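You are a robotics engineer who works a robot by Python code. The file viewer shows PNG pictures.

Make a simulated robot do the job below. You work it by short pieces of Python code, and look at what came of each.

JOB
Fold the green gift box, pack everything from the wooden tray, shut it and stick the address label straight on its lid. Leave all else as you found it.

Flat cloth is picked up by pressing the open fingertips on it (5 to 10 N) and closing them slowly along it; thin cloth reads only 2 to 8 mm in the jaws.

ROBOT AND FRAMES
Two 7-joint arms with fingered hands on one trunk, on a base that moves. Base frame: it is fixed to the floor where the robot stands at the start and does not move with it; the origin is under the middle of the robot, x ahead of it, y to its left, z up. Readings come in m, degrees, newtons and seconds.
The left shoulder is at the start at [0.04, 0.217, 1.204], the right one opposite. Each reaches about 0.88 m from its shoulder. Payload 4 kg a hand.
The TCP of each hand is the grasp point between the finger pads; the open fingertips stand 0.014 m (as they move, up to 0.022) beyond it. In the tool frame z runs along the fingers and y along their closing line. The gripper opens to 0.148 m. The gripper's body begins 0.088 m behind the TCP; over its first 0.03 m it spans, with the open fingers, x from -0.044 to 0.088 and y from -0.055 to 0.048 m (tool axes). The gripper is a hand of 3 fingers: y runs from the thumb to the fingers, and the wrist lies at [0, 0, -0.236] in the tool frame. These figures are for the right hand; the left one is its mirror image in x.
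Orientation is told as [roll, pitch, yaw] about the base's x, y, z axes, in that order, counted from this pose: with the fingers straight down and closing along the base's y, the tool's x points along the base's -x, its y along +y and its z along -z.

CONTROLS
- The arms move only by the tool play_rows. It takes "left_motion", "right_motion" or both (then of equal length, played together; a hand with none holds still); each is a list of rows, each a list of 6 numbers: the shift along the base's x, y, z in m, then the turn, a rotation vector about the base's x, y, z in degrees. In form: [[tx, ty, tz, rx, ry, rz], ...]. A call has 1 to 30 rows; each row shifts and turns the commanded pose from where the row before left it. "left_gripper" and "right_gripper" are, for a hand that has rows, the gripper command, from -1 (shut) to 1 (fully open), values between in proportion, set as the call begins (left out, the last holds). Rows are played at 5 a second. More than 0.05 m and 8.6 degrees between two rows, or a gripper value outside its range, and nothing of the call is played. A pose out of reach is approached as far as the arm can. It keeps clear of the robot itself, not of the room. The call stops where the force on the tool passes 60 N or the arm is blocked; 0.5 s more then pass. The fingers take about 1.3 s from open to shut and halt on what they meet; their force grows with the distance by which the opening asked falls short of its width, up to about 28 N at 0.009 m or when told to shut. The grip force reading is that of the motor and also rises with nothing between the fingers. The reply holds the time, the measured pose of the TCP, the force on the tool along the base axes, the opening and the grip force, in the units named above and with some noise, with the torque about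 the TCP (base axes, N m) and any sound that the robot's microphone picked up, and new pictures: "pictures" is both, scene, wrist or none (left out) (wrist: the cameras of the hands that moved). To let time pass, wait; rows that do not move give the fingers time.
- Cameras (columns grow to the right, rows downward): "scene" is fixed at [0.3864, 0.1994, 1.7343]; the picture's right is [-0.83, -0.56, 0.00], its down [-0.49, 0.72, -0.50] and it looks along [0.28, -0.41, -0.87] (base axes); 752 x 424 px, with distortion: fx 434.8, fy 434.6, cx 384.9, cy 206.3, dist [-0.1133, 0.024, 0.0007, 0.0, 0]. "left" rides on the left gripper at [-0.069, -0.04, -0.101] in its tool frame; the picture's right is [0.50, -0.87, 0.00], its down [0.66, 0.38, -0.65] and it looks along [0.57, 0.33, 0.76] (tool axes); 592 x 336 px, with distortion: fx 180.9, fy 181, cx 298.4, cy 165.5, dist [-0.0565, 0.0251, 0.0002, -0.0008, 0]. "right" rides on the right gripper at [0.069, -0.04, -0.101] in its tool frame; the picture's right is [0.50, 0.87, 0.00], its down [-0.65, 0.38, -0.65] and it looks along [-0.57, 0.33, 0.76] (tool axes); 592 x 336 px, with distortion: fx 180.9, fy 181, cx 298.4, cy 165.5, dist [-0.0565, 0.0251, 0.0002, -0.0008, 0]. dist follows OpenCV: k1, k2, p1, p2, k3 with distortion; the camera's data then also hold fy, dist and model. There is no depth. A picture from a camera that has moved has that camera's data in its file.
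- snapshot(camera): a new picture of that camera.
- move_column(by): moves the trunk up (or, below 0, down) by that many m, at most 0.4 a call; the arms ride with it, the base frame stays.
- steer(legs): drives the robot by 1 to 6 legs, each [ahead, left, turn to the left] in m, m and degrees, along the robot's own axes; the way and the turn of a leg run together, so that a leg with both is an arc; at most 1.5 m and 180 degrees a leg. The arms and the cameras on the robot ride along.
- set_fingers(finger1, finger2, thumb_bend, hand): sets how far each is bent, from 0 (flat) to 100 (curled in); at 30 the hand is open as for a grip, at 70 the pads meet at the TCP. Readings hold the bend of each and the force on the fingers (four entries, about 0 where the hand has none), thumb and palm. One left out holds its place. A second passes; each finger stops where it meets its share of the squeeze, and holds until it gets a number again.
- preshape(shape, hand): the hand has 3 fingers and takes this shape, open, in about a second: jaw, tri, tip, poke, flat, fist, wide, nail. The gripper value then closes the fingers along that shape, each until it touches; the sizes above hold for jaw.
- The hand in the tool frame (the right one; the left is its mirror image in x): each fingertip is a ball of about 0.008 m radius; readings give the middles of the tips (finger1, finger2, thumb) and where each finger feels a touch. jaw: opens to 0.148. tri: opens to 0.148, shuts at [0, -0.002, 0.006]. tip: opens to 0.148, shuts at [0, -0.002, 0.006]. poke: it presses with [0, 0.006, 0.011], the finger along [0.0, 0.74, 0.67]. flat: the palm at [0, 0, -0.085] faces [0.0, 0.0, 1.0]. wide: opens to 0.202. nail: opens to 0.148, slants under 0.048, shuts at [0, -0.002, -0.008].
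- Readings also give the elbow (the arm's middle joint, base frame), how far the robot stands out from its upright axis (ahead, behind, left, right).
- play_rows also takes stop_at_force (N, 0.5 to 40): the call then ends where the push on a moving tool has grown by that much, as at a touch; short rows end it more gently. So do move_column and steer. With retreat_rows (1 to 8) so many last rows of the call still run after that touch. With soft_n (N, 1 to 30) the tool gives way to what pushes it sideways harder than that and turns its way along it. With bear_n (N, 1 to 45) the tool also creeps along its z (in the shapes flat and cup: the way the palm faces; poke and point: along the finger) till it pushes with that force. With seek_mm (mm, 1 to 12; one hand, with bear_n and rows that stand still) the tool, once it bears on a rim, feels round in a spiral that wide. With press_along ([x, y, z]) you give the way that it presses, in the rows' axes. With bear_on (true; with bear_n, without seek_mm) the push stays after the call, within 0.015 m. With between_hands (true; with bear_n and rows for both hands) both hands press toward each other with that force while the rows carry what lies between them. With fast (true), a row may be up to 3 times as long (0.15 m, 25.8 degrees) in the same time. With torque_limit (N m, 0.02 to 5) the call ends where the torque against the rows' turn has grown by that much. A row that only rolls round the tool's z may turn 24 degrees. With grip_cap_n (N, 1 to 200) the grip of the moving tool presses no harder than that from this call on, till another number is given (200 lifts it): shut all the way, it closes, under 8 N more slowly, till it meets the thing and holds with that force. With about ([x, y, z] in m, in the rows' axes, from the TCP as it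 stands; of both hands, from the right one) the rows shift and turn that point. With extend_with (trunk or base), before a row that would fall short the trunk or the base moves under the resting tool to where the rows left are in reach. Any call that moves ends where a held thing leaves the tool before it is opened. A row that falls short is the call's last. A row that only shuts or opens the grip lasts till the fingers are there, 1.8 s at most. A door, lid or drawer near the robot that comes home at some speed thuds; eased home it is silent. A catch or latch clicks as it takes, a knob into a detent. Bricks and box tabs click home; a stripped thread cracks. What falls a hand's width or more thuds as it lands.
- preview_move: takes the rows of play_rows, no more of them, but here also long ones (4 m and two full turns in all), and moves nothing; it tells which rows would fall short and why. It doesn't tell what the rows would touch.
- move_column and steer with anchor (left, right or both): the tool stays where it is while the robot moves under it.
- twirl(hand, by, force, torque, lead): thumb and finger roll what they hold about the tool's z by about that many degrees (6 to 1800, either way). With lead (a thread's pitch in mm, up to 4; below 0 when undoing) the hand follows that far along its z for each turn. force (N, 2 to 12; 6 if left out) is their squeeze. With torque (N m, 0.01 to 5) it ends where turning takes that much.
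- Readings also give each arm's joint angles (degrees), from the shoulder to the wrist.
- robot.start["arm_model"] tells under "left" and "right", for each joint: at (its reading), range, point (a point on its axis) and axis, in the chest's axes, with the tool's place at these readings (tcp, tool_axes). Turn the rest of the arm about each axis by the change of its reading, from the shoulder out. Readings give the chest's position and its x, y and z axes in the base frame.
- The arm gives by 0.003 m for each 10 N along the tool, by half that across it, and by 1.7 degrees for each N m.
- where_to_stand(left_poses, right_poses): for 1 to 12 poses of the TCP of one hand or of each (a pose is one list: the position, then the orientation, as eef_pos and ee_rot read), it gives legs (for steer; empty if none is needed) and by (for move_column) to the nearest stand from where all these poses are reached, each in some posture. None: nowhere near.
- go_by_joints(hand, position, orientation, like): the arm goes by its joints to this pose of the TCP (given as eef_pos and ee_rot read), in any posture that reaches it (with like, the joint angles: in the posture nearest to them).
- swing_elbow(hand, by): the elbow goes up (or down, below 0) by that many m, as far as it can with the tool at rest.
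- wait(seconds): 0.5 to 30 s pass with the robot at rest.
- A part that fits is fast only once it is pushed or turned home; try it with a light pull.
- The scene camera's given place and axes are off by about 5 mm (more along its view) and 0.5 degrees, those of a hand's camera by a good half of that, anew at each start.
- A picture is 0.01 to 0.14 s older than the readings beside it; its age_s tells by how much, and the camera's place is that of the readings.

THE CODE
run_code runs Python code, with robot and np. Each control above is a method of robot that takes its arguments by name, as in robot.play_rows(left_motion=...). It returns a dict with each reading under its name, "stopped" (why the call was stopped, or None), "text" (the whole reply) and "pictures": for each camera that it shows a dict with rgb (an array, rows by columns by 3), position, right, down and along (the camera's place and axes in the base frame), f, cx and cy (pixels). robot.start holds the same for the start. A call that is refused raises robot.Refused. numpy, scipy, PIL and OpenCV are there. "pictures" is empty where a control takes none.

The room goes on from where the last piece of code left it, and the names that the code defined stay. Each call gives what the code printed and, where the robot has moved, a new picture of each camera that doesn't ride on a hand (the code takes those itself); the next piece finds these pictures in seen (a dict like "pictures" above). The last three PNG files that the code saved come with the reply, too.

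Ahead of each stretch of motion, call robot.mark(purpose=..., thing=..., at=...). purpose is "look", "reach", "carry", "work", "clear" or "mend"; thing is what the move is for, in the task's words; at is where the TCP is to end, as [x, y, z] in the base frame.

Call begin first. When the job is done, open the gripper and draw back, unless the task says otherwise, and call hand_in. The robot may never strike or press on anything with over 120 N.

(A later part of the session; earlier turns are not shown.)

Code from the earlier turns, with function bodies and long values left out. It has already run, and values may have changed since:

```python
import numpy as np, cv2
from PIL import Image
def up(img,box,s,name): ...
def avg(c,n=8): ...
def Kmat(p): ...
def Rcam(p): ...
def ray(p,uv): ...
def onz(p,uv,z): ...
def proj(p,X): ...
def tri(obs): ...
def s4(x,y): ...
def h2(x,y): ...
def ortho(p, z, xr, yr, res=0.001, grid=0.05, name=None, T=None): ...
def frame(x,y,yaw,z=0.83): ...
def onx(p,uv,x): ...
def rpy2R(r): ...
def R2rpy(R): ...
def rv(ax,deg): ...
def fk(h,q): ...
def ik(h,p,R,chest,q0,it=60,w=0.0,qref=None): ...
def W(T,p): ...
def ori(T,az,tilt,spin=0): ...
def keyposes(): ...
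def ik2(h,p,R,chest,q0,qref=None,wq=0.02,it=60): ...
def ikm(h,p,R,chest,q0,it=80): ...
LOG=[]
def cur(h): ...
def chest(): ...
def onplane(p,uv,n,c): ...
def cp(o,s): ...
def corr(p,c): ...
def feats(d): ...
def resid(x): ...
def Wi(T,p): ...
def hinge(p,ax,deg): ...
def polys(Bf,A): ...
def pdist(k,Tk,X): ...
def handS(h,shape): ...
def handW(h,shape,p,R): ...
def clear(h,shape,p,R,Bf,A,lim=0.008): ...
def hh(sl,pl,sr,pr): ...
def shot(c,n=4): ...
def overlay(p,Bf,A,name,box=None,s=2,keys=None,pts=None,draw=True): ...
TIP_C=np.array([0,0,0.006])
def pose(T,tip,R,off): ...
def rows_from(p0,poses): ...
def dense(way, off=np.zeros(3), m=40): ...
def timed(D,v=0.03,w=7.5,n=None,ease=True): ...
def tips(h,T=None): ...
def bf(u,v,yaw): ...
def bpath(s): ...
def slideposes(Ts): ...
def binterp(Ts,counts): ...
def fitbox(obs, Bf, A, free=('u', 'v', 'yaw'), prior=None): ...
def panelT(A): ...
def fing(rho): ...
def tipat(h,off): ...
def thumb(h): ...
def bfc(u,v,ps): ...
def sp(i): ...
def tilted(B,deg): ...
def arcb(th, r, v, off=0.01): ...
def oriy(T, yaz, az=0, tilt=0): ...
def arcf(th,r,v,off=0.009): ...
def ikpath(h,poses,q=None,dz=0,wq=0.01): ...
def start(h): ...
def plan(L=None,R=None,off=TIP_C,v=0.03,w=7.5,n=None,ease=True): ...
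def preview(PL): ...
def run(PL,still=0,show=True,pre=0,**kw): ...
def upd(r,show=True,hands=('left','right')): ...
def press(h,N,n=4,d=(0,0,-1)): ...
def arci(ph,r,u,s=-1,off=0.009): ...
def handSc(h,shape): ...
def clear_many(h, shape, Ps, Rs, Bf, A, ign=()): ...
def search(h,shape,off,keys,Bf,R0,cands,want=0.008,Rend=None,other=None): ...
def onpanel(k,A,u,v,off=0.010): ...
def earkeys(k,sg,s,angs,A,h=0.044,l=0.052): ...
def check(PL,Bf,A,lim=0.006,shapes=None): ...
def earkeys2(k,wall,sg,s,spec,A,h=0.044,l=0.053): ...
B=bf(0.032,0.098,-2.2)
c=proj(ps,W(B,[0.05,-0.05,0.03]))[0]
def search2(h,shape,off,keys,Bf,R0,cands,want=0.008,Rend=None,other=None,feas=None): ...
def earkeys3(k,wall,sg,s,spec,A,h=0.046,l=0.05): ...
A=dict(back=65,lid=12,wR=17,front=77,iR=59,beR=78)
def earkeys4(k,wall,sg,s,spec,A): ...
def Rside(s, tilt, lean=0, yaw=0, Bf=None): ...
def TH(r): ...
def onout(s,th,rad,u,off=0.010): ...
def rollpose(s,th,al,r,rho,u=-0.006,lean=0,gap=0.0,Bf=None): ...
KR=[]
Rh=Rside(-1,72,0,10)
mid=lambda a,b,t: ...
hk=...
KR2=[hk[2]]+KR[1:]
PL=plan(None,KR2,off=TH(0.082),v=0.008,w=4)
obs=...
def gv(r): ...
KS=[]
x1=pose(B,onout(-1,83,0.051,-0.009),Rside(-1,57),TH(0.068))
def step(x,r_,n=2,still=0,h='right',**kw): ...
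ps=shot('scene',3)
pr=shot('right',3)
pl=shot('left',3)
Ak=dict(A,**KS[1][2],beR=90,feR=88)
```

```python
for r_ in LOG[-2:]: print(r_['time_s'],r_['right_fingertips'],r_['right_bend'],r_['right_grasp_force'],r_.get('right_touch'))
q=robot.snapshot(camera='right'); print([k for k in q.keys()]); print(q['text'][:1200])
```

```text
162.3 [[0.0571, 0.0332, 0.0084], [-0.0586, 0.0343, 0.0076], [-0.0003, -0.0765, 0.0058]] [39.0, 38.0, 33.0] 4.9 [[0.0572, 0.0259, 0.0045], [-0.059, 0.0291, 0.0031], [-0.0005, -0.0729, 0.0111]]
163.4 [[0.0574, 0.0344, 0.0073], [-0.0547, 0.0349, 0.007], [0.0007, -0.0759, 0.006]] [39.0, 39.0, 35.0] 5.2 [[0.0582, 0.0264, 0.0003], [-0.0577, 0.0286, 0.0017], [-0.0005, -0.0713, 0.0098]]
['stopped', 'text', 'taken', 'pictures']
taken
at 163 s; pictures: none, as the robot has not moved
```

```python
RD=0.026
def diepose(s,th,al,r,tilt,u=-0.006,lean=0,gap=0.0,Bf=None):
    Bf=B if Bf is None else Bf
    n='L' if s>0 else 'R'; Ak={'o'+n:th,'i'+n:180-th-al}; Ti=np.linalg.inv(Bf@panelT(Ak)['i'+n])
    mk=lambda z:pose(Bf,onout(s,th,z,u,0.010+gap),Rside(s,tilt,lean,0,Bf),TH(r))
    def q(z):
        p,R=mk(z); return max([W(Ti,p+R@np.array([sg*0.866*r,0.5*r,0.006])) for sg in (1,-1)],key=lambda a:a[2])
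    zs=np.arange(0.10,0.009,-0.0002); z=next((z for z in zs if q(z)[2]>-0.010),zs[-1])
    return mk(z),Ak,(round(z,4),round(abs(q(z)[1])-0.1917,4))
def facepose(s,th,ph,r,tilt,rho,u=-0.006,Bf=None):
    Bf=B if Bf is None else Bf
    n='L' if s>0 else 'R'; Ak={'o'+n:th,'i'+n:ph}
    return pose(Bf,onpanel('i'+n,Ak,u,s*(0.1917+rho)),Rside(s,tilt,0,0,Bf),np.array([0,0.5*r,0.006])),Ak
print('approach')
AP=[]
for th,ph,tilt,rho in [(36,52,70,0.022),(46,60,70,0.021),(58,70,70,0.019),(70,68,70,0.016),(80,58,68,0.012)]:
    x,Aq=facepose(-1,th,ph,RD,tilt,rho); AP.append(x); print(th,Wi(B,x[0]).round(3),clear('right',RD,*x,B,dict(A,**Aq),0.009))
print('die')
DI=[]
for th,al,tilt,lean in [(87,38,60,0),(89,20,46,0),(90,0,30,2),(90,-22,20,5),(90,-45,13,8),(90,-60,9,10),(90,-70,7,10),(90,-75,6,10)]:
    x,Aq,inf=diepose(-1,th,al,RD,tilt,lean=lean); DI.append((x,Aq)); print(al,inf,Wi(B,x[0]).round(3),[c_ for c_ in clear('right',RD,*x,B,dict(A,**Aq,back=88,front=85,beR=90,feR=90),0.007) if c_[1][1]!='e'],hh('poke',cur('left'),RD,x))
print(ikpath('right',AP+[d[0] for d in DI]))
```

```text
approach
36 [-0.006 -0.194  0.06 ] [(0, 'iR', 'f1tip'), (0, 'iR', 'f2tip'), (5, 'iR', 'f13'), (5, 'iR', 'f23')]
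46 [-0.006 -0.177  0.072] [(0, 'iR', 'f1tip'), (0, 'iR', 'f2tip'), (6, 'iR', 'f13'), (6, 'iR', 'f23')]
58 [-0.006 -0.155  0.079] [(0, 'iR', 'f1tip'), (0, 'iR', 'f2tip'), (3, 'oR', 'thtip'), (3, 'sR', 'thtip'), (6, 'iR', 'f13'), (6, 'iR', 'f23'), (8, 'oR', 'th3'), (8, 'sR', 'th3')]
70 [-0.006 -0.139  0.083] [(0, 'iR', 'f1tip'), (0, 'iR', 'f2tip'), (1, 'oR', 'thtip'), (5, 'iR', 'f13'), (5, 'iR', 'f23'), (5, 'sR', 'thtip'), (6, 'oR', 'th3'), (7, 'sR', 'th3')]
80 [-0.006 -0.129  0.083] [(0, 'iR', 'f1tip'), (0, 'iR', 'f2tip'), (3, 'oR', 'thtip'), (6, 'iR', 'f13'), (6, 'iR', 'f23'), (6, 'sR', 'f1tip'), (6, 'sR', 'f2tip'), (9, 'oR', 'th3'), (9, 'sR', 'f13'), (9, 'sR', 'f23'), (9, 'sR', 'thtip')]
die
38 (np.float64(0.0648), np.float64(0.0173)) [-0.006 -0.115  0.089] [(0, 'iR', 'f1tip'), (0, 'iR', 'f2tip'), (0, 'oR', 'thtip'), (4, 'sR', 'thtip'), (6, 'iR', 'f13'), (6, 'iR', 'f23'), (6, 'oR', 'th3')] (89, 'f12', 'f1tip')
20 (np.float64(0.0666), np.float64(0.0185)) [-0.006 -0.107  0.088] [(0, 'iR', 'f1tip'), (0, 'iR', 'f2tip'), (0, 'oR', 'thtip'), (3, 'sR', 'thtip'), (5, 'iR', 'f13'), (5, 'iR', 'f23'), (5, 'oR', 'th3'), (5, 'wR', 'palm'), (6, 'sR', 'th3')] (79, 'f12', 'f1tip')
0 (np.float64(0.0692), np.float64(0.0199)) [-0.007 -0.1    0.086] [(0, 'iR', 'f1tip'), (0, 'oR', 'thtip'), (1, 'sR', 'thtip'), (2, 'iR', 'f2tip'), (4, 'oR', 'th3'), (4, 'sR', 'th3'), (5, 'iR', 'f13'), (7, 'iR', 'f23')] (70, 'f12', 'f1tip')
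-22 (np.float64(0.0674), np.float64(0.02)) [-0.007 -0.097  0.081] [(0, 'iR', 'f1tip'), (0, 'oR', 'thtip'), (2, 'sR', 'thtip'), (3, 'oR', 'th3'), (3, 'sR', 'th3'), (4, 'iR', 'f2tip'), (5, 'iR', 'f13')] (65, 'f12', 'f1tip')
-45 (np.float64(0.0612), np.float64(0.023)) [-0.008 -0.096  0.072] [(0, 'iR', 'f1tip'), (0, 'oR', 'thtip'), (2, 'oR', 'th3'), (3, 'iR', 'f13'), (4, 'iR', 'f2tip'), (4, 'sR', 'th3'), (7, 'sR', 'thtip')] (63, 'f12', 'f13')
-60 (np.float64(0.052), np.float64(0.0302)) [-0.008 -0.095  0.061] [(0, 'iR', 'f1tip'), (0, 'oR', 'thtip'), (2, 'iR', 'f13'), (2, 'oR', 'th3'), (4, 'iR', 'f2tip'), (6, 'iR', 'f23')] (60, 'f12', 'f12')
-70 (np.float64(0.0378), np.float64(0.0423)) [-0.008 -0.095  0.046] [(0, 'iR', 'f1tip'), (0, 'oR', 'thtip'), (2, 'iR', 'f13'), (2, 'oR', 'th3'), (3, 'iR', 'f2tip'), (4, 'iR', 'f23')] (57, 'f12', 'f12')
-75 (np.float64(0.024), np.float64(0.055)) [-0.008 -0.094  0.032] [(0, 'iR', 'f1tip'), (0, 'oR', 'thtip'), (1, 'iR', 'f13'), (2, 'iR', 'f2tip'), (2, 'oR', 'th3'), (3, 'iR', 'f23'), (6, 'iR', 'f12')] (55, 'f12', 'f12')
[([6, 23, -4, 89, 126, -104, -52], 0.0, 0, [0.01, -0.32, 0.14]), ([6, 22, -4, 92, 124, -103, -49], 0.0, 0, [0.01, -0.3, 0.15]), ([6, 20, -6, 95, 121, -101, -47], 0.0, 0, [0.01, -0.28, 0.16]), ([7, 19, -7, 96, 119, -100, -46], 0.0, 0, [0.01, -0.26, 0.16]), ([7, 18, -8, 98, 116, -100, -43], 0.0, 0, [0.01, -0.25, 0.17]), ([9, 16, -9, 104, 108, -105, -32], 0.0, 0, [0.01, -0.22, 0.21]), ([13, 15, -14, 111, 100, -116, -15], 0.0, 0, [0.02, -0.18, 0.25]), ([18, 12, -24, 116, 94, -132, 4], 0.0, 0, [0.01, -0.12, 0.29]), ([20, 10, -30, 117, 91, -142, 15], 0.0, 0, [-0.0, -0.08, 0.3]), ([20, 8, -34, 117, 87, -149, 20], 0.0, 0, [-0.01, -0.05, 0.3]), ([19, 6, -36, 116, 81, -150, 19], 0.0, 0, [-0.02, -0.03, 0.29]), ([18, 5, -37, 114, 75, -147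, 16], 0.0, 0, [-0.02, -0.02, 0.28]), ([17, 5, -37, 112, 70, -144, 12], 0.0, 0, [-0.02, -0.02, 0.26])]
at 163 s; pictures: none, as the robot has not moved
```

```python
RD=0.029
rt=0.076
out=[pose(B,(-0.006,-0.143,0.050),Rside(-1,60),TH(rt)),pose(B,(-0.006,-0.185,0.058),Rside(-1,66),TH(rt)),pose(B,(-0.006,-0.232,0.042),Rside(-1,70),TH(rt))]
xa,Aq=facepose(-1,30,52,RD,70,0.026)
print(Wi(B,out[-1][0]),Wi(B,xa[0]))
for th in (35,42,50,58): print(th,[clear('right',rr,*out[-1],B,dict(A,oR=th,iR=54),0.012) for rr in (0.076,0.05,RD)])
PL=plan(None,out,off=TH(rt),v=0.016,w=6); print(len(PL['right'])); preview(PL)
```

```text
[-0.006      -0.21164462  0.11546876] [-0.006      -0.20182812  0.05473234]
35 [[], [], []]
42 [[], [], []]
50 [[], [], []]
58 [[], [], []]
10
every row is in reach
at 163 s; pictures: scene
```

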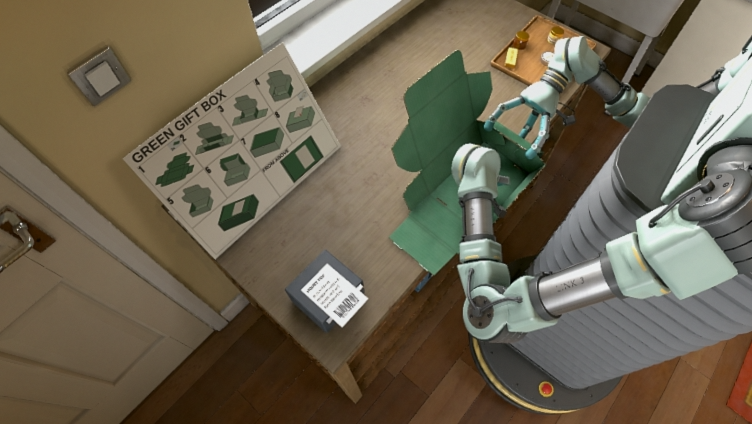

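```python
out[-1]=pose(B,(-0.006,-0.242,0.040),Rside(-1,70),TH(rt))
PL=plan(None,out,off=TH(rt),v=0.016,w=6)
robot.mark(purpose='mend',thing='right side wall of the green gift box',at=out[-1][0].tolist())
r=run(PL,right_gripper=0.85)
ps=shot('scene',3); pr=shot('right',3); pl=shot('left',3)
Ak=dict(A,oR=40,iR=54)
overlay(ps,B,Ak,'s.png',box=(int(c[0]-130),int(c[1]-110),int(c[0]+130),int(c[1]+110)),s=4)
overlay(pr,B,Ak,'r.png',s=2,keys=['oR','iR','front','feR'])
```

```text
t 166.1 stopped: None
  left tbl [0.0316 0.1131 0.0107] F [-4.4, 2.6, 22.9] gap 0.0001 ff [0.1, 0.1, 0.1, 0.1, 23.1, 0.1] q [ 25  30 -48 108  80 -93  -2]
  right tbl [ 0.0188 -0.1218  0.1139] F [0.2, -0.2, 0.5] gap 0.137 ff [0.0, 0.0, 0.1, 0.0, 0.0, 0.0] q [   6   23    5   98  132 -115  -38]
  > left_touch: [-, -, [0.0004, -0.0007, 0.0131]]
   err right [1.3 1.4 0.4] [ 0.2 -0.5 -0.1]
at 166 s; pictures: scene, s.png, r.png
```

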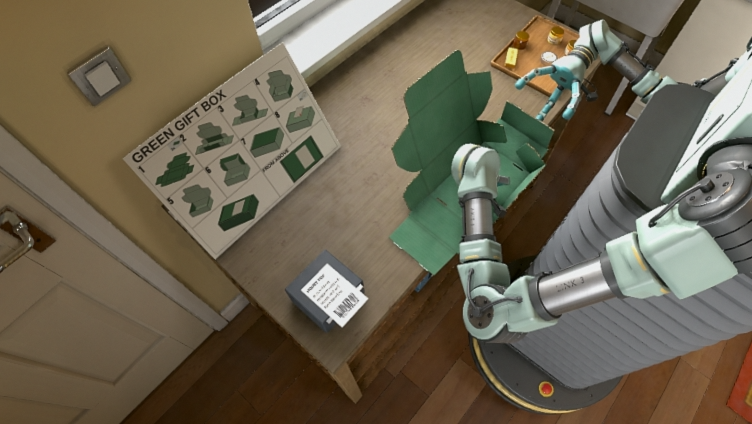

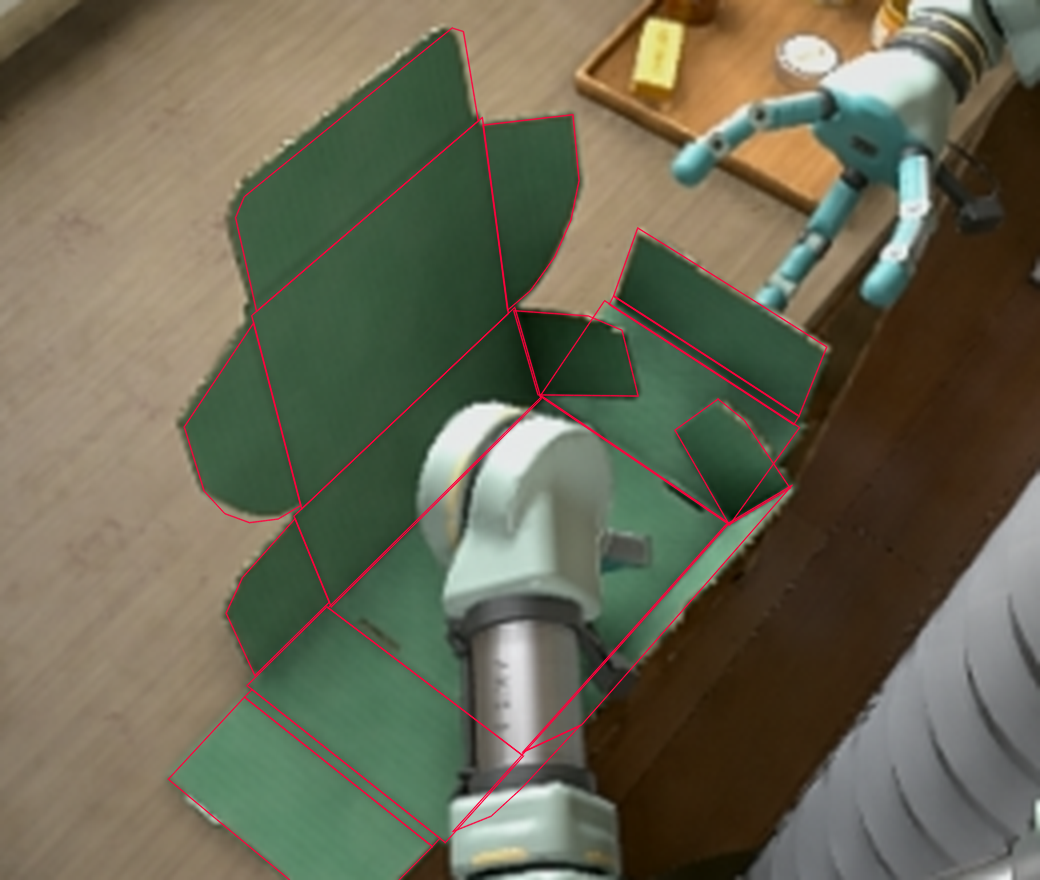

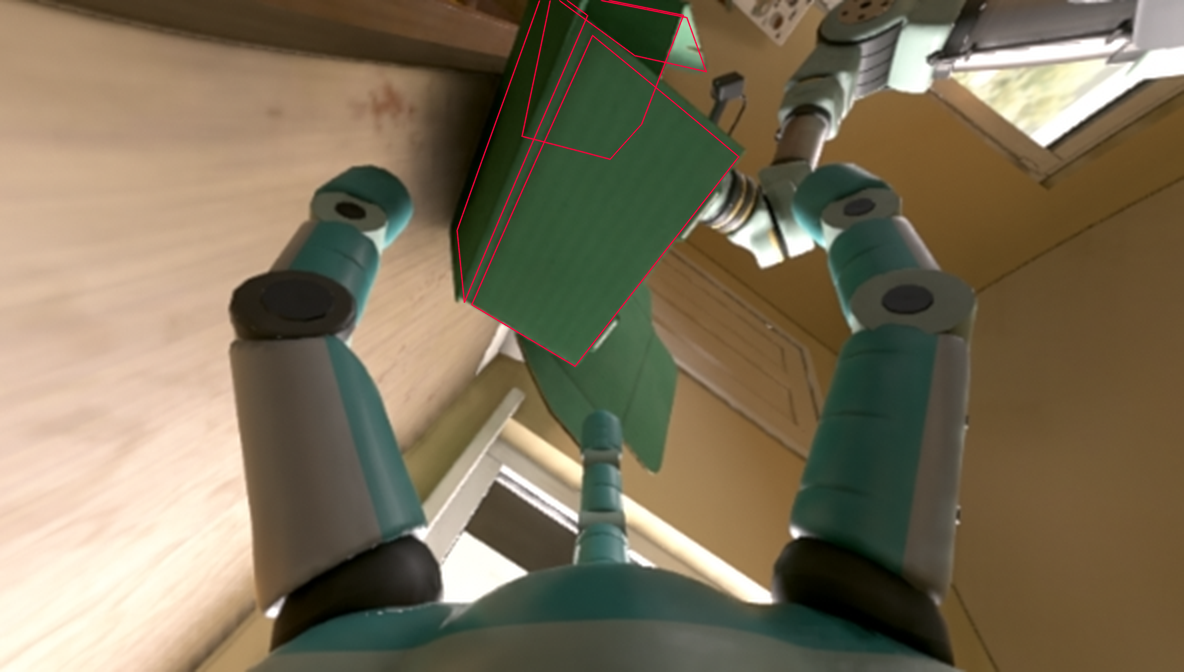

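```python
A.update(oR=40,iR=55)
AP=[]
for th,ph,tilt,rho in [(34,52,70,0.024),(46,62,70,0.022),(58,68,70,0.020),(70,63,69,0.018),(80,56,66,0.018)]:
    x,Aq=facepose(-1,th,ph,RD,tilt,rho); AP.append(x); print(th,Wi(B,x[0]).round(3),Wi(B,x[0]+x[1]@TH(RD)).round(3),clear('right',RD,*x,B,dict(A,**Aq),0.006))
DI=[]
for th,al,tilt,lean in [(89,36,60,0),(90,20,48,0),(90,0,35,2),(90,-22,24,5),(90,-45,15,8),(90,-60,10,10),(90,-68,8,10),(90,-72,7,10)]:
    x,Aq,inf=diepose(-1,th,al,RD,tilt,lean=lean); DI.append((x,Aq)); print(al,inf,Wi(B,x[0]).round(3))
PL=plan(None,[AP[0]],v=0.012,n=7)
check(PL,B,A,0.005,{'right':RD}); 
print([clear('right',rr,*x,B,A,0.006) for rr,x in zip(np.linspace(0.076,0.05,7),PL['right'])])
```

```text
34 [-0.006 -0.197  0.058] [-0.006 -0.201  0.029] [(0, 'iR', 'f1tip'), (0, 'iR', 'f2tip'), (5, 'iR', 'f13'), (5, 'iR', 'f23')]
46 [-0.006 -0.176  0.071] [-0.006 -0.18   0.042] [(0, 'iR', 'f1tip'), (0, 'iR', 'f2tip'), (6, 'iR', 'f13'), (6, 'iR', 'f23')]
58 [-0.006 -0.156  0.079] [-0.006 -0.16   0.049] [(0, 'iR', 'f1tip'), (0, 'iR', 'f2tip'), (6, 'iR', 'f13'), (6, 'iR', 'f23')]
70 [-0.006 -0.14   0.083] [-0.006 -0.144  0.054] [(0, 'iR', 'f1tip'), (0, 'iR', 'f2tip'), (4, 'oR', 'thtip'), (6, 'iR', 'f13'), (6, 'iR', 'f23')]
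80 [-0.006 -0.126  0.087] [-0.006 -0.132  0.058] [(0, 'iR', 'f1tip'), (0, 'iR', 'f2tip'), (2, 'oR', 'thtip'), (6, 'iR', 'f13'), (6, 'iR', 'f23')]
36 (np.float64(0.061), np.float64(0.0187)) [-0.006 -0.111  0.088]
20 (np.float64(0.0628), np.float64(0.0204)) [-0.006 -0.105  0.087]
0 (np.float64(0.0638), np.float64(0.0217)) [-0.007 -0.099  0.084]
-22 (np.float64(0.062), np.float64(0.0233)) [-0.008 -0.096  0.078]
-45 (np.float64(0.055), np.float64(0.0287)) [-0.008 -0.093  0.067]
-60 (np.float64(0.0436), np.float64(0.0388)) [-0.008 -0.092  0.053]
-68 (np.float64(0.0302), np.float64(0.0506)) [-0.008 -0.092  0.039]
-72 (np.float64(0.0192), np.float64(0.0608)) [-0.008 -0.092  0.028]
hands (166, 'f12', 'f1tip')
[[], [], [], [], [], [(4, 'table', 'thtip')], [(4, 'table', 'thtip'), (6, 'iR', 'f1tip'), (6, 'iR', 'f2tip')]]
at 166 s; pictures: none, as the robot has not moved
```

```python
x0=pose(B,(-0.006,-0.203,0.072),Rside(-1,70),TIP_C)
robot.mark(purpose='work',thing='right side wall of the green gift box',at=DI[0][0][0].tolist())
r=step(x0,RD,n=7)
if abs(r['right_finger_gap']-(2*RD-0.016))<0.006:
    PL=plan(None,AP[1:]+[DI[0][0]],v=0.008,w=5)
    r=run(PL,stop_at_force=14)
    print(tips('right',B))
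ps=shot('scene',3); pr=shot('right',3); pl=shot('left',3)
Ak=dict(A,**DI[0][1],beR=90,feR=90)
overlay(ps,B,Ak,'s.png',box=(int(c[0]-130),int(c[1]-110),int(c[0]+130),int(c[1]+110)),s=4,draw=False)
overlay(pr,B,Ak,'r.png',s=2,keys=['oR','iR'])
overlay(pl,B,Ak,'l.png',s=2,keys=['oR','iR','feR'])
```

```text
t 168.2 None gap 0.0443 ff [0.0, 0.0, 0.0, 0.1, 0.1, 0.0] F [1.1 0.8 0.2] tips [[-0.0236, -0.2022, 0.0817], [0.0128, -0.2023, 0.0819], [-0.0059, -0.2142, 0.0449]] []
t 173.0 stopped: None
  left tbl [0.0318 0.1127 0.0103] F [-3.0, 0.9, 22.0] gap 0.0001 ff [0.1, 0.0, 0.0, 0.1, 22.2, 0.1] q [ 25  30 -48 108  80 -93  -2]
  right tbl [ 0.0202 -0.0147  0.0894] F [-0.4, -2.6, -0.6] gap 0.0429 ff [0.1, 0.4, 0.0, 0.1, 2.4, 0.0] q [   8   11   -5  106  108 -113  -28]
  > left_touch: [-, -, [0.0002, -0.0026, 0.0124]]
  > right_touch: [-, [-0.0259, 0.0106, 0.0154], [-0.0013, -0.0283, 0.013]]
   err right [-1.5 -1.6  1.4] [ 0.   0.  -0.1]
[[-0.032  -0.1002  0.0988]
 [ 0.0177 -0.1005  0.0994]
 [-0.0076 -0.1228  0.0602]]
at 173 s; pictures: scene, s.png, r.png, l.png
```

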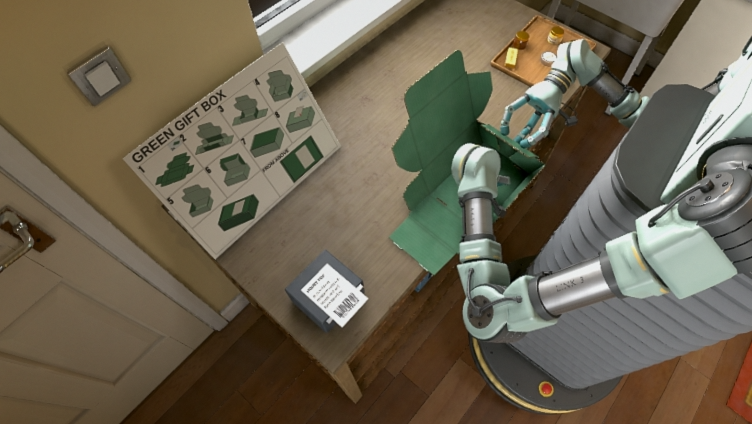

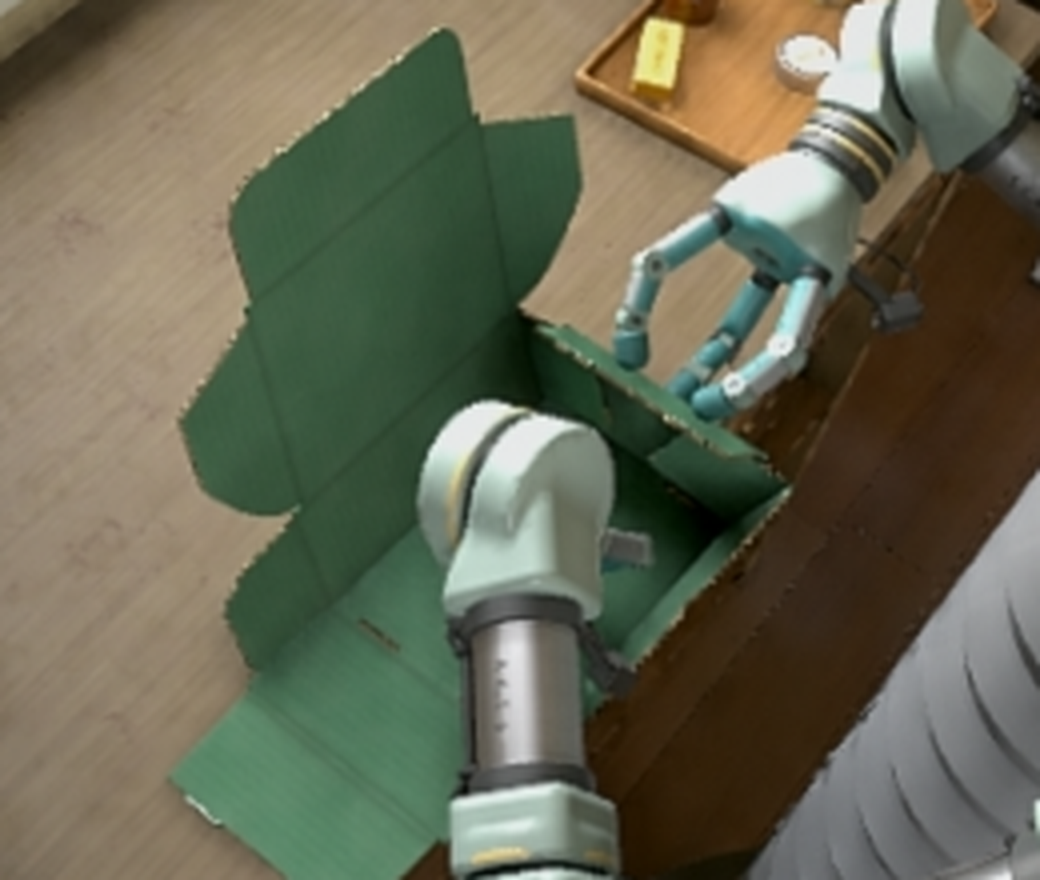

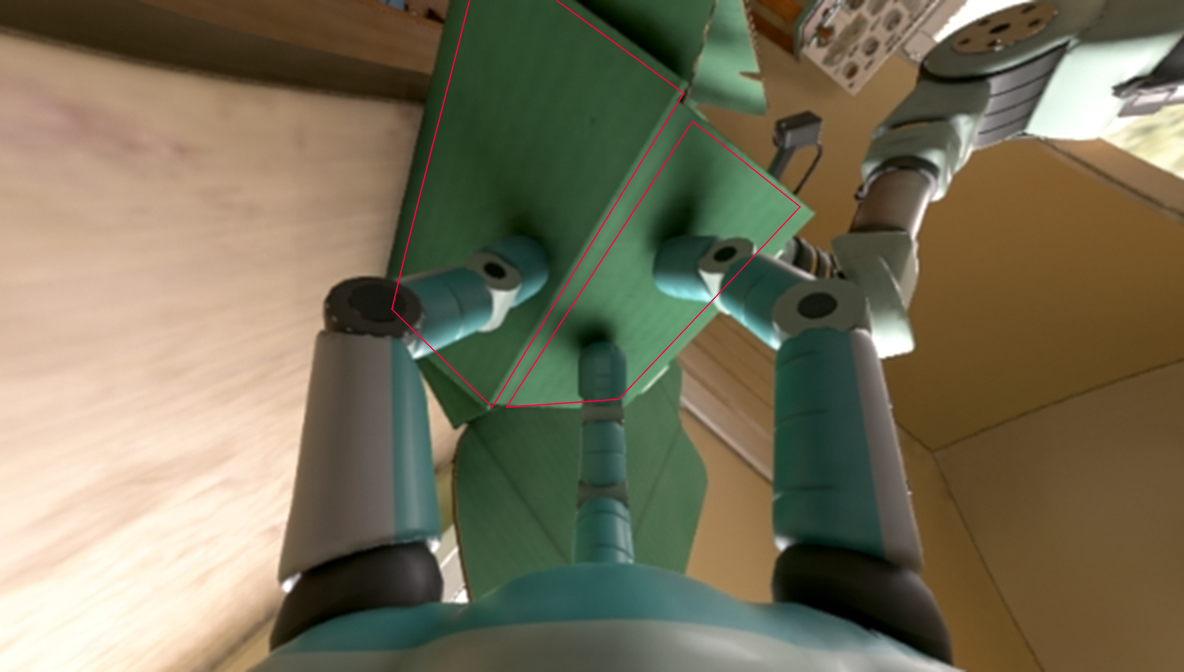

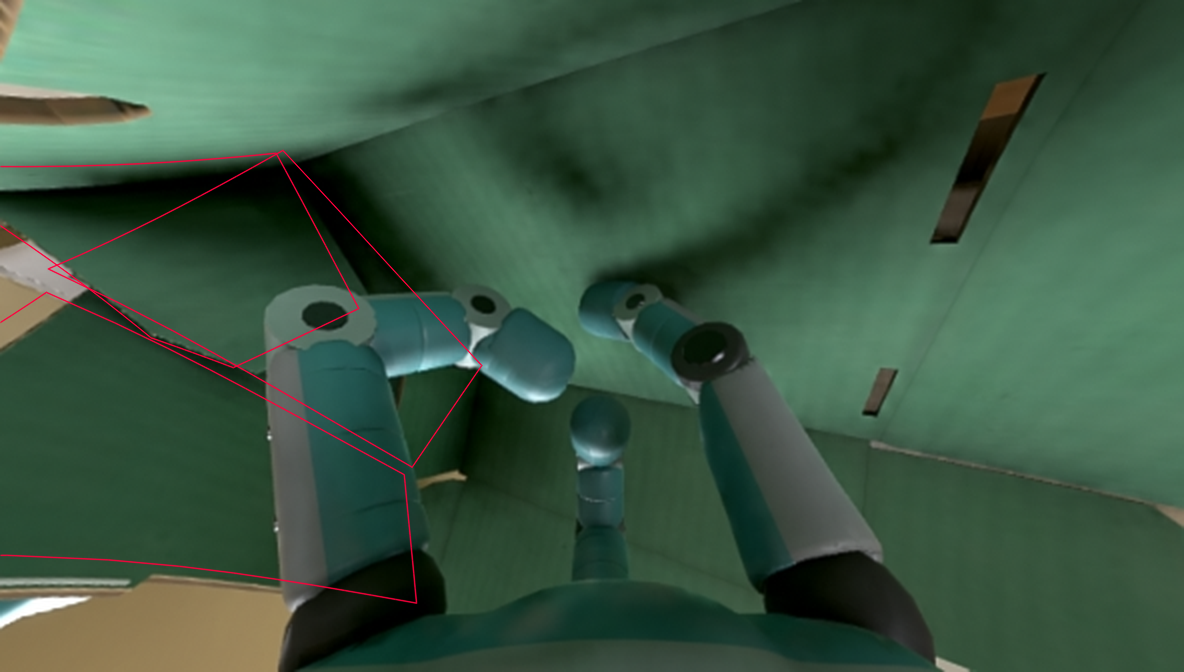

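```python
ps=shot('scene',8)
o2=(int(c[0]-20),int(c[1]-45)); 
ims=[]
for e in (90,105):
    Ak=dict(A,**DI[0][1],beR=e,feR=e)
    ims.append(overlay(ps,B,Ak,None,box=(o2[0],o2[1],o2[0]+100,o2[1]+80),s=7,keys=['beR','feR']))
raw=overlay(ps,B,Ak,None,box=(o2[0],o2[1],o2[0]+100,o2[1]+80),s=7,draw=False)
raw=np.clip((raw/255.)**0.6*300,0,255).astype(np.uint8)
Image.fromarray(np.vstack([np.hstack(ims),np.hstack([raw,raw*0])])).save('s.png')
im=overlay(pl,B,Ak,None,box=(100,120,300,300),s=5,keys=['beR','feR']); Image.fromarray(np.clip((im/255.)**0.6*300,0,255).astype(np.uint8)).save('l.png')
```

```text
at 173 s; pictures: s.png, l.png
```

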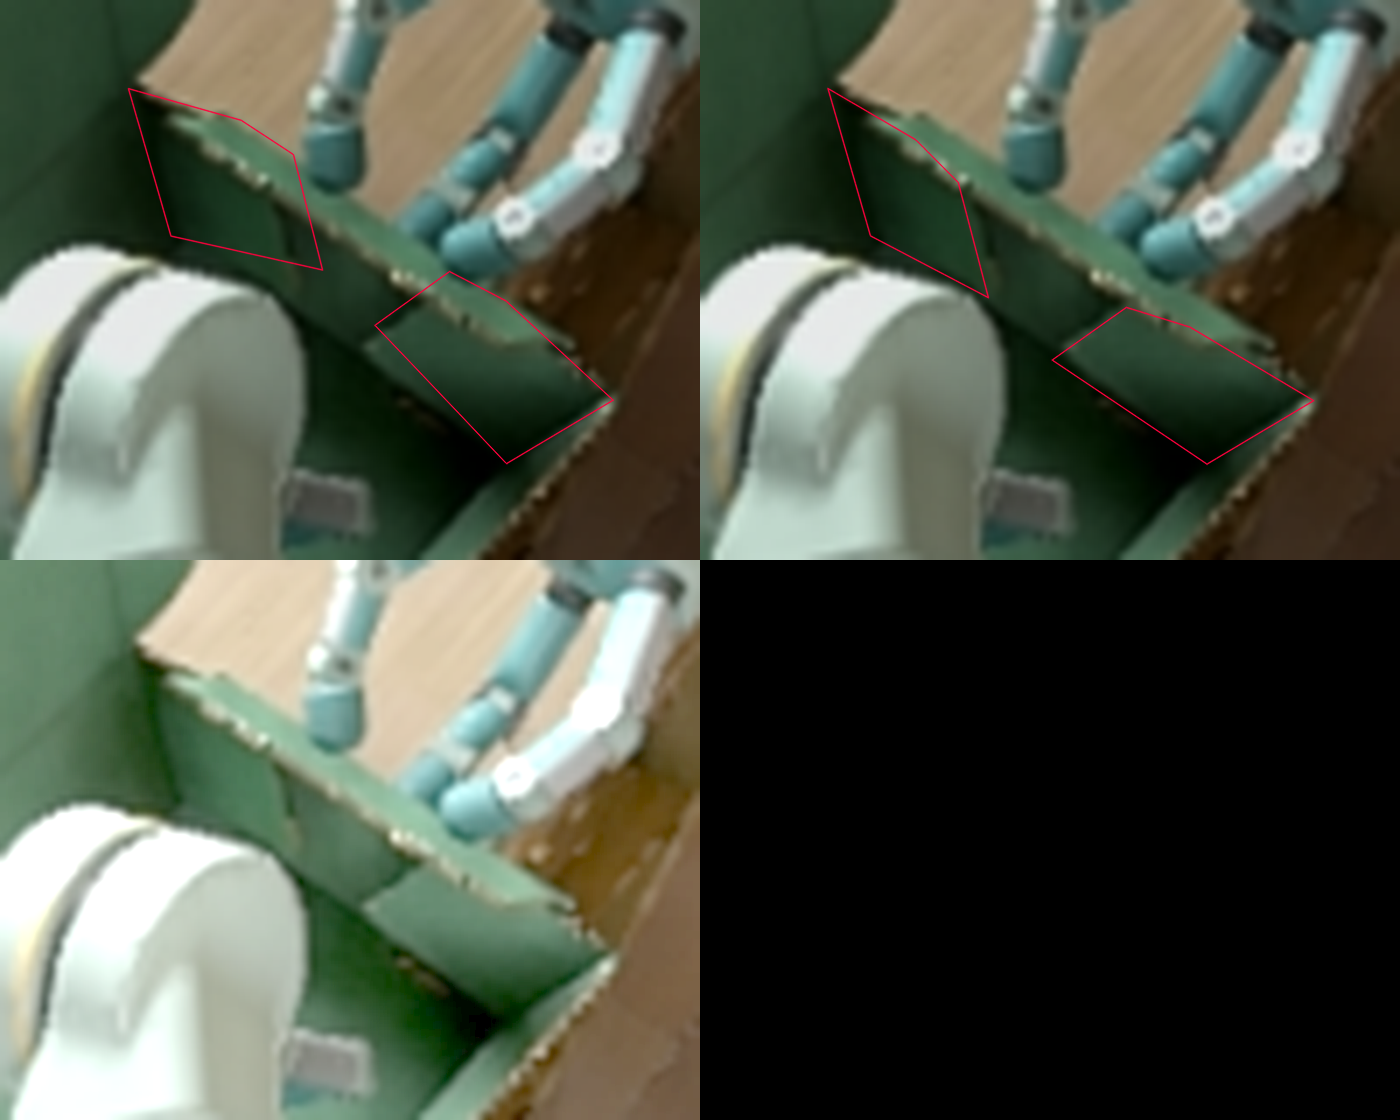

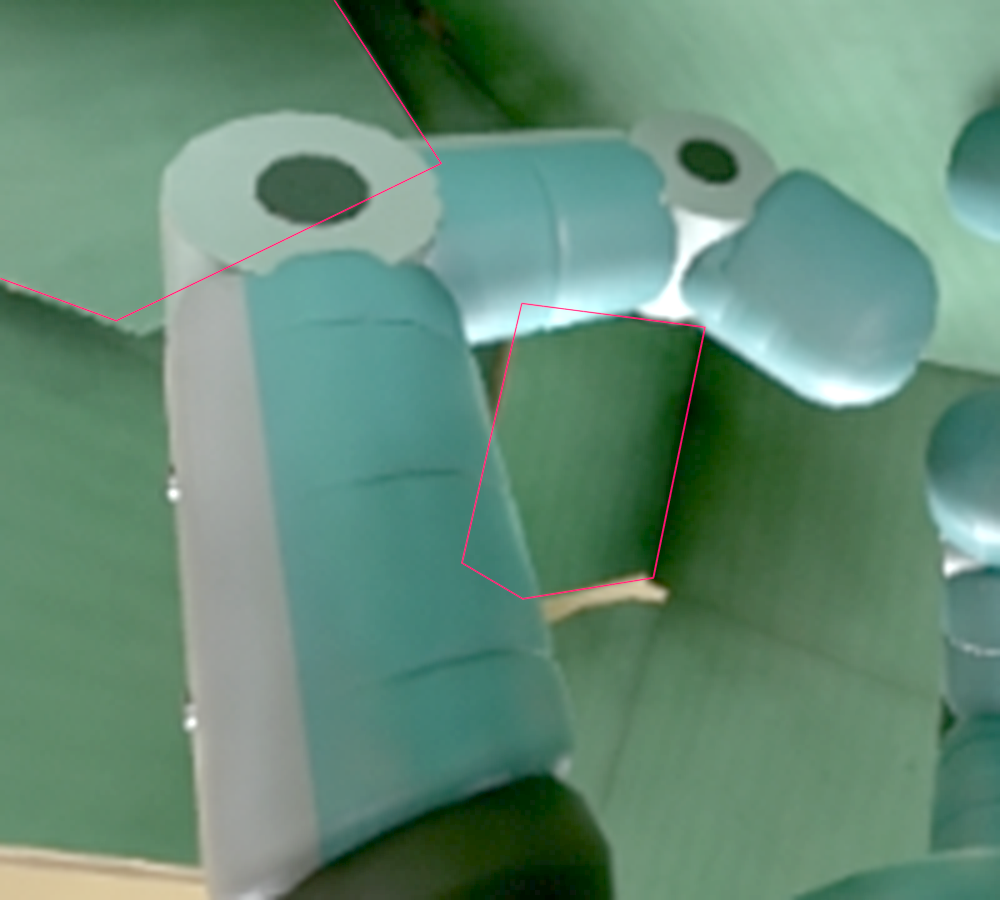

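```python
robot.mark(purpose='work',thing='right inner wall of the green gift box',at=DI[-2][0][0].tolist())
PL=plan(None,[d[0] for d in DI[1:3]],v=0.005,w=4)
r=run(PL,stop_at_force=16)
print(tips('right',B))
def look3(Ak,ears=('beR','feR'),o2=None,h='right',keys=None):
    global ps,pr,pl
    ps=shot('scene',6); pr=shot('right',3); pl=shot('left',3)
    cc=proj(ps,W(B,[0.03,-0.06 if h=='right' else 0.06,0.05]))[0]; o2=(int(cc[0]-70),int(cc[1]-60))
    g=lambda im:np.clip((im/255.)**0.7*280,0,255).astype(np.uint8)
    a=overlay(ps,B,Ak,None,box=(o2[0],o2[1],o2[0]+130,o2[1]+115),s=5,keys=list(ears)+['back','front']); b=overlay(ps,B,Ak,None,box=(o2[0],o2[1],o2[0]+130,o2[1]+115),s=5,draw=False)
    Image.fromarray(g(np.hstack([a,b]))).save('s.png'); print('crop',o2)
    n='R' if h=='right' else 'L'
    Image.fromarray(g(overlay(pr,B,Ak,None,s=2,keys=keys or ['o'+n,'i'+n]))).save('r.png')
    Image.fromarray(g(overlay(pl,B,Ak,None,s=2,keys=keys or ['o'+n,'i'+n]))).save('l.png')
look3(dict(A,**DI[2][1],beR=105,feR=103,back=75,front=78))
```

```text
t 175.3 stopped: None
  left tbl [0.0317 0.1131 0.0106] F [-1.9, 2.5, 23.1] gap 0.0001 ff [0.1, 0.1, 0.1, 0.0, 22.6, 0.0] q [ 25  30 -48 108  80 -93  -2]
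  right tbl [ 0.021  -0.0003  0.0869] F [-2.9, -4.1, 8.3] gap 0.0419 ff [9.0, 0.1, 0.1, 0.0, 0.0, 0.0] q [  17   14  -22  116   95 -124   -1]
  > left_touch: [-, -, [-0.0003, -0.0015, 0.0129]]
  > right_touch: [[0.0267, 0.01, 0.0133], -, -]
   err right [-0.4  0.7  2.5] [0.5 0.4 0.2]
[[-0.0324 -0.0843  0.09  ]
 [ 0.0178 -0.0838  0.0908]
 [-0.007  -0.1189  0.0647]]
crop (418, 90)
at 175 s; pictures: scene, s.png, r.png, l.png
```

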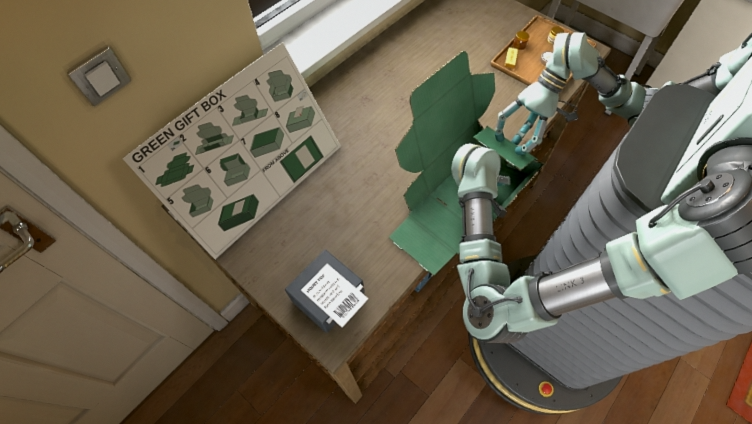

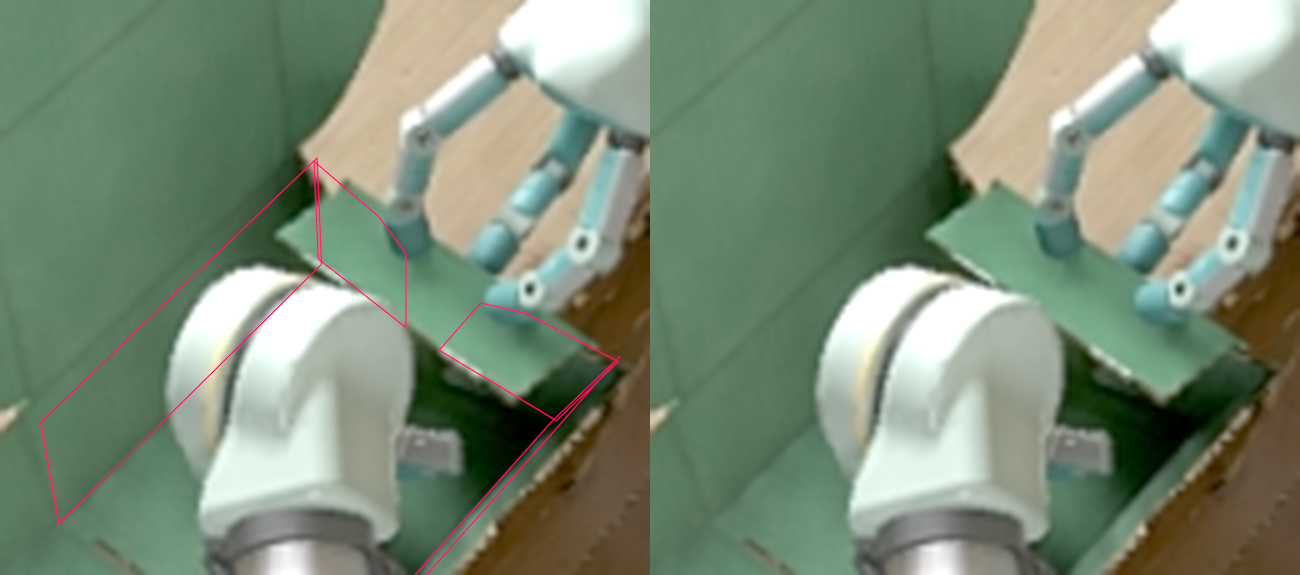

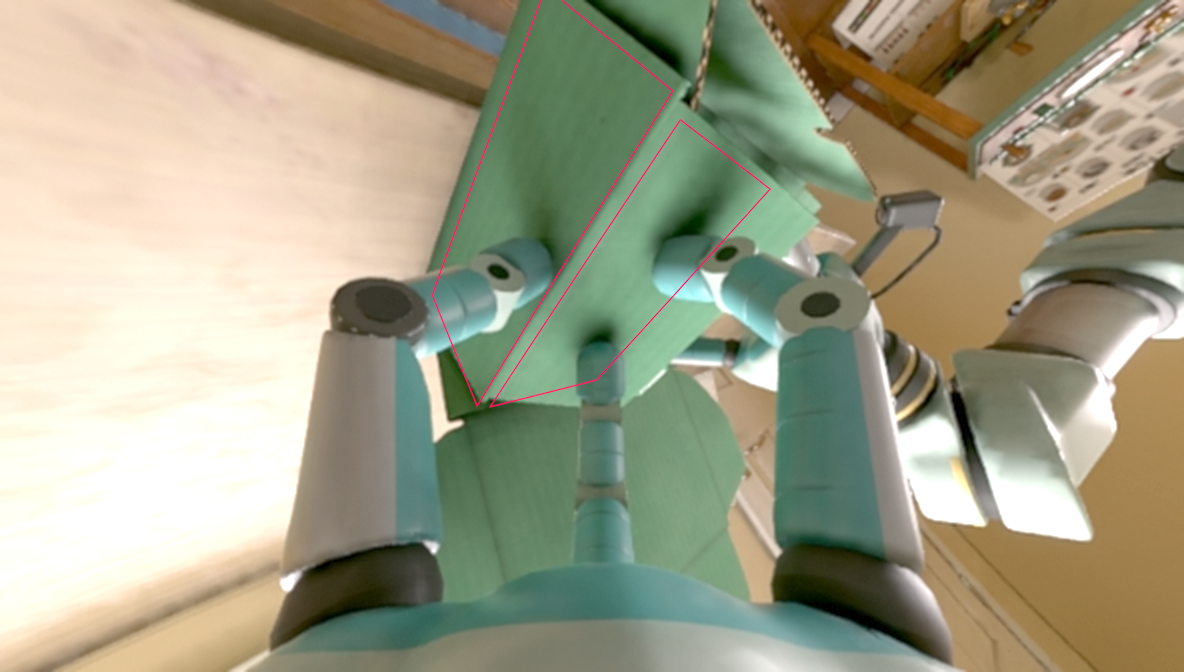

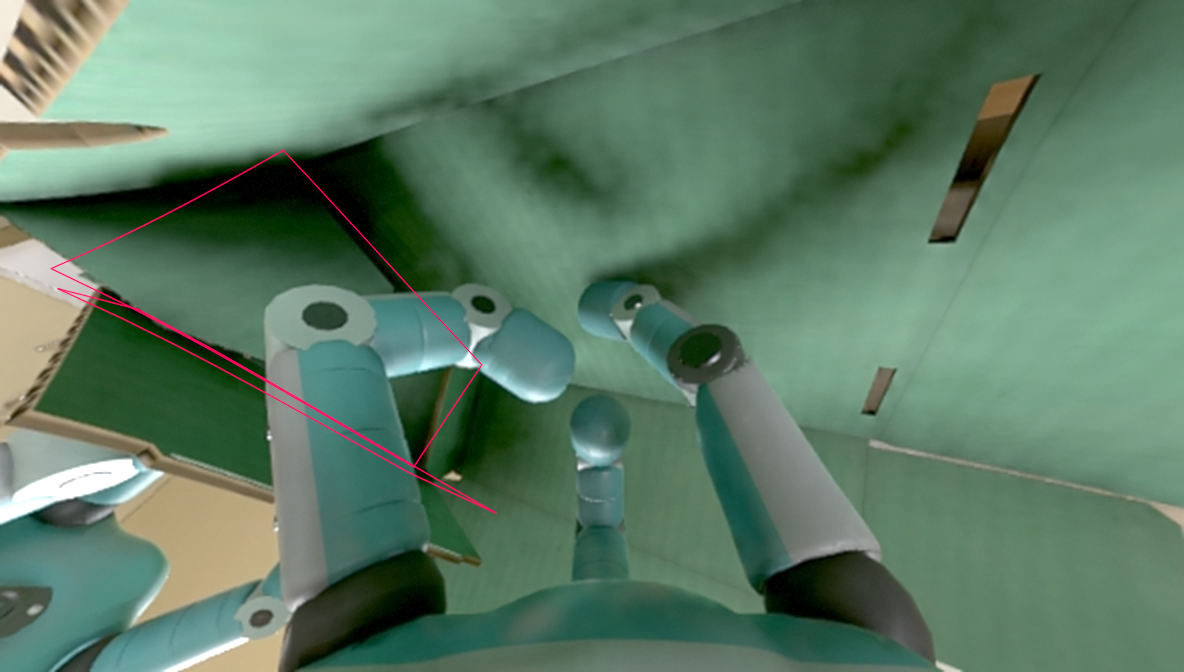

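```python
obs=[(pl,h2(447,372),'beR',(0.078,-0.1778),(0.129,-0.1778)),(pl,h2(431,452),'beR',(0.078,-0.1778),(0.129,-0.1778)),
(pl,h2(390,287),'feR',(-0.078,-0.1087),(-0.078,-0.1778)),(pl,h2(350,232),'feR',(-0.078,-0.1087),(-0.078,-0.1778)),(pl,h2(60,248),'feR',(-0.145,-0.1087),(-0.14,-0.158)),
(pl,h2(14,422),'iR',(-0.068,-0.2618)),(pl,h2(480,562),'iR',(0.068,-0.2618)),(pl,h2(100,291),'iR',(-0.071,-0.1917)),(pl,h2(452,477),'back',(0.147,-0.1087)),(pr,h2(690,85),'oR',(-0.075,-0.1848)),(pr,h2(820,214),'iR',(-0.068,-0.2618))]
_,Ak=fitbox(obs,B,dict(A,oR=96,iR=70,beR=120,feR=112,back=66,front=75),free=('oR','iR','beR','feR','back','front'))
g=lambda im:np.clip((im/255.)**0.6*280,0,255).astype(np.uint8)
Image.fromarray(g(overlay(pl,B,Ak,None,box=(0,50,300,310),s=4,keys=['oR','iR','beR','feR','sR']))).save('l.png')
Image.fromarray(g(overlay(pr,B,Ak,None,box=(200,0,480,230),s=4,keys=['oR','iR','beR','feR','sR']))).save('r.png')
for k,pts in [('beR',[(0.145,-0.1087),(0.14,-0.158),(0.129,-0.1778),(0.078,-0.1778)]),('feR',[(-0.145,-0.1087),(-0.14,-0.158),(-0.129,-0.1778),(-0.078,-0.1778)]),('iR',[(0,-0.1917),(0,-0.2618)]),('oR',[(0,-0.1848)])]:
    print(k,[onpanel(k,Ak,*p_,0).round(4).tolist() for p_ in pts])
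```

```text
{'oR': (96.6, 0.6), 'iR': (66.5, 0.8), 'beR': (123.8, 0.7), 'feR': (123.9, 27.0), 'back': (63.9, 1.1), 'front': (69.7, 18.4)} res [ 1.1 -1.1  1.  -1.3 -1.3  2.6 -4.1 -1.   0.  -2.  -5.1  2.   0.8 -3.8
 -3.3 -1.1 -4.9]
beR [[0.1057, -0.1078, 0.0625], [0.0667, -0.0804, 0.076], [0.0471, -0.0694, 0.0734], [0.0247, -0.0694, 0.0276]]
feR [[-0.0991, -0.1078, 0.0654], [-0.0589, -0.0804, 0.0749], [-0.0397, -0.0693, 0.0703], [-0.0221, -0.0693, 0.0224]]
iR [[0.0, -0.0973, 0.077], [0.0, -0.0302, 0.0973]]
oR [[0.0, -0.1011, 0.0725]]
at 175 s; pictures: l.png, r.png
```

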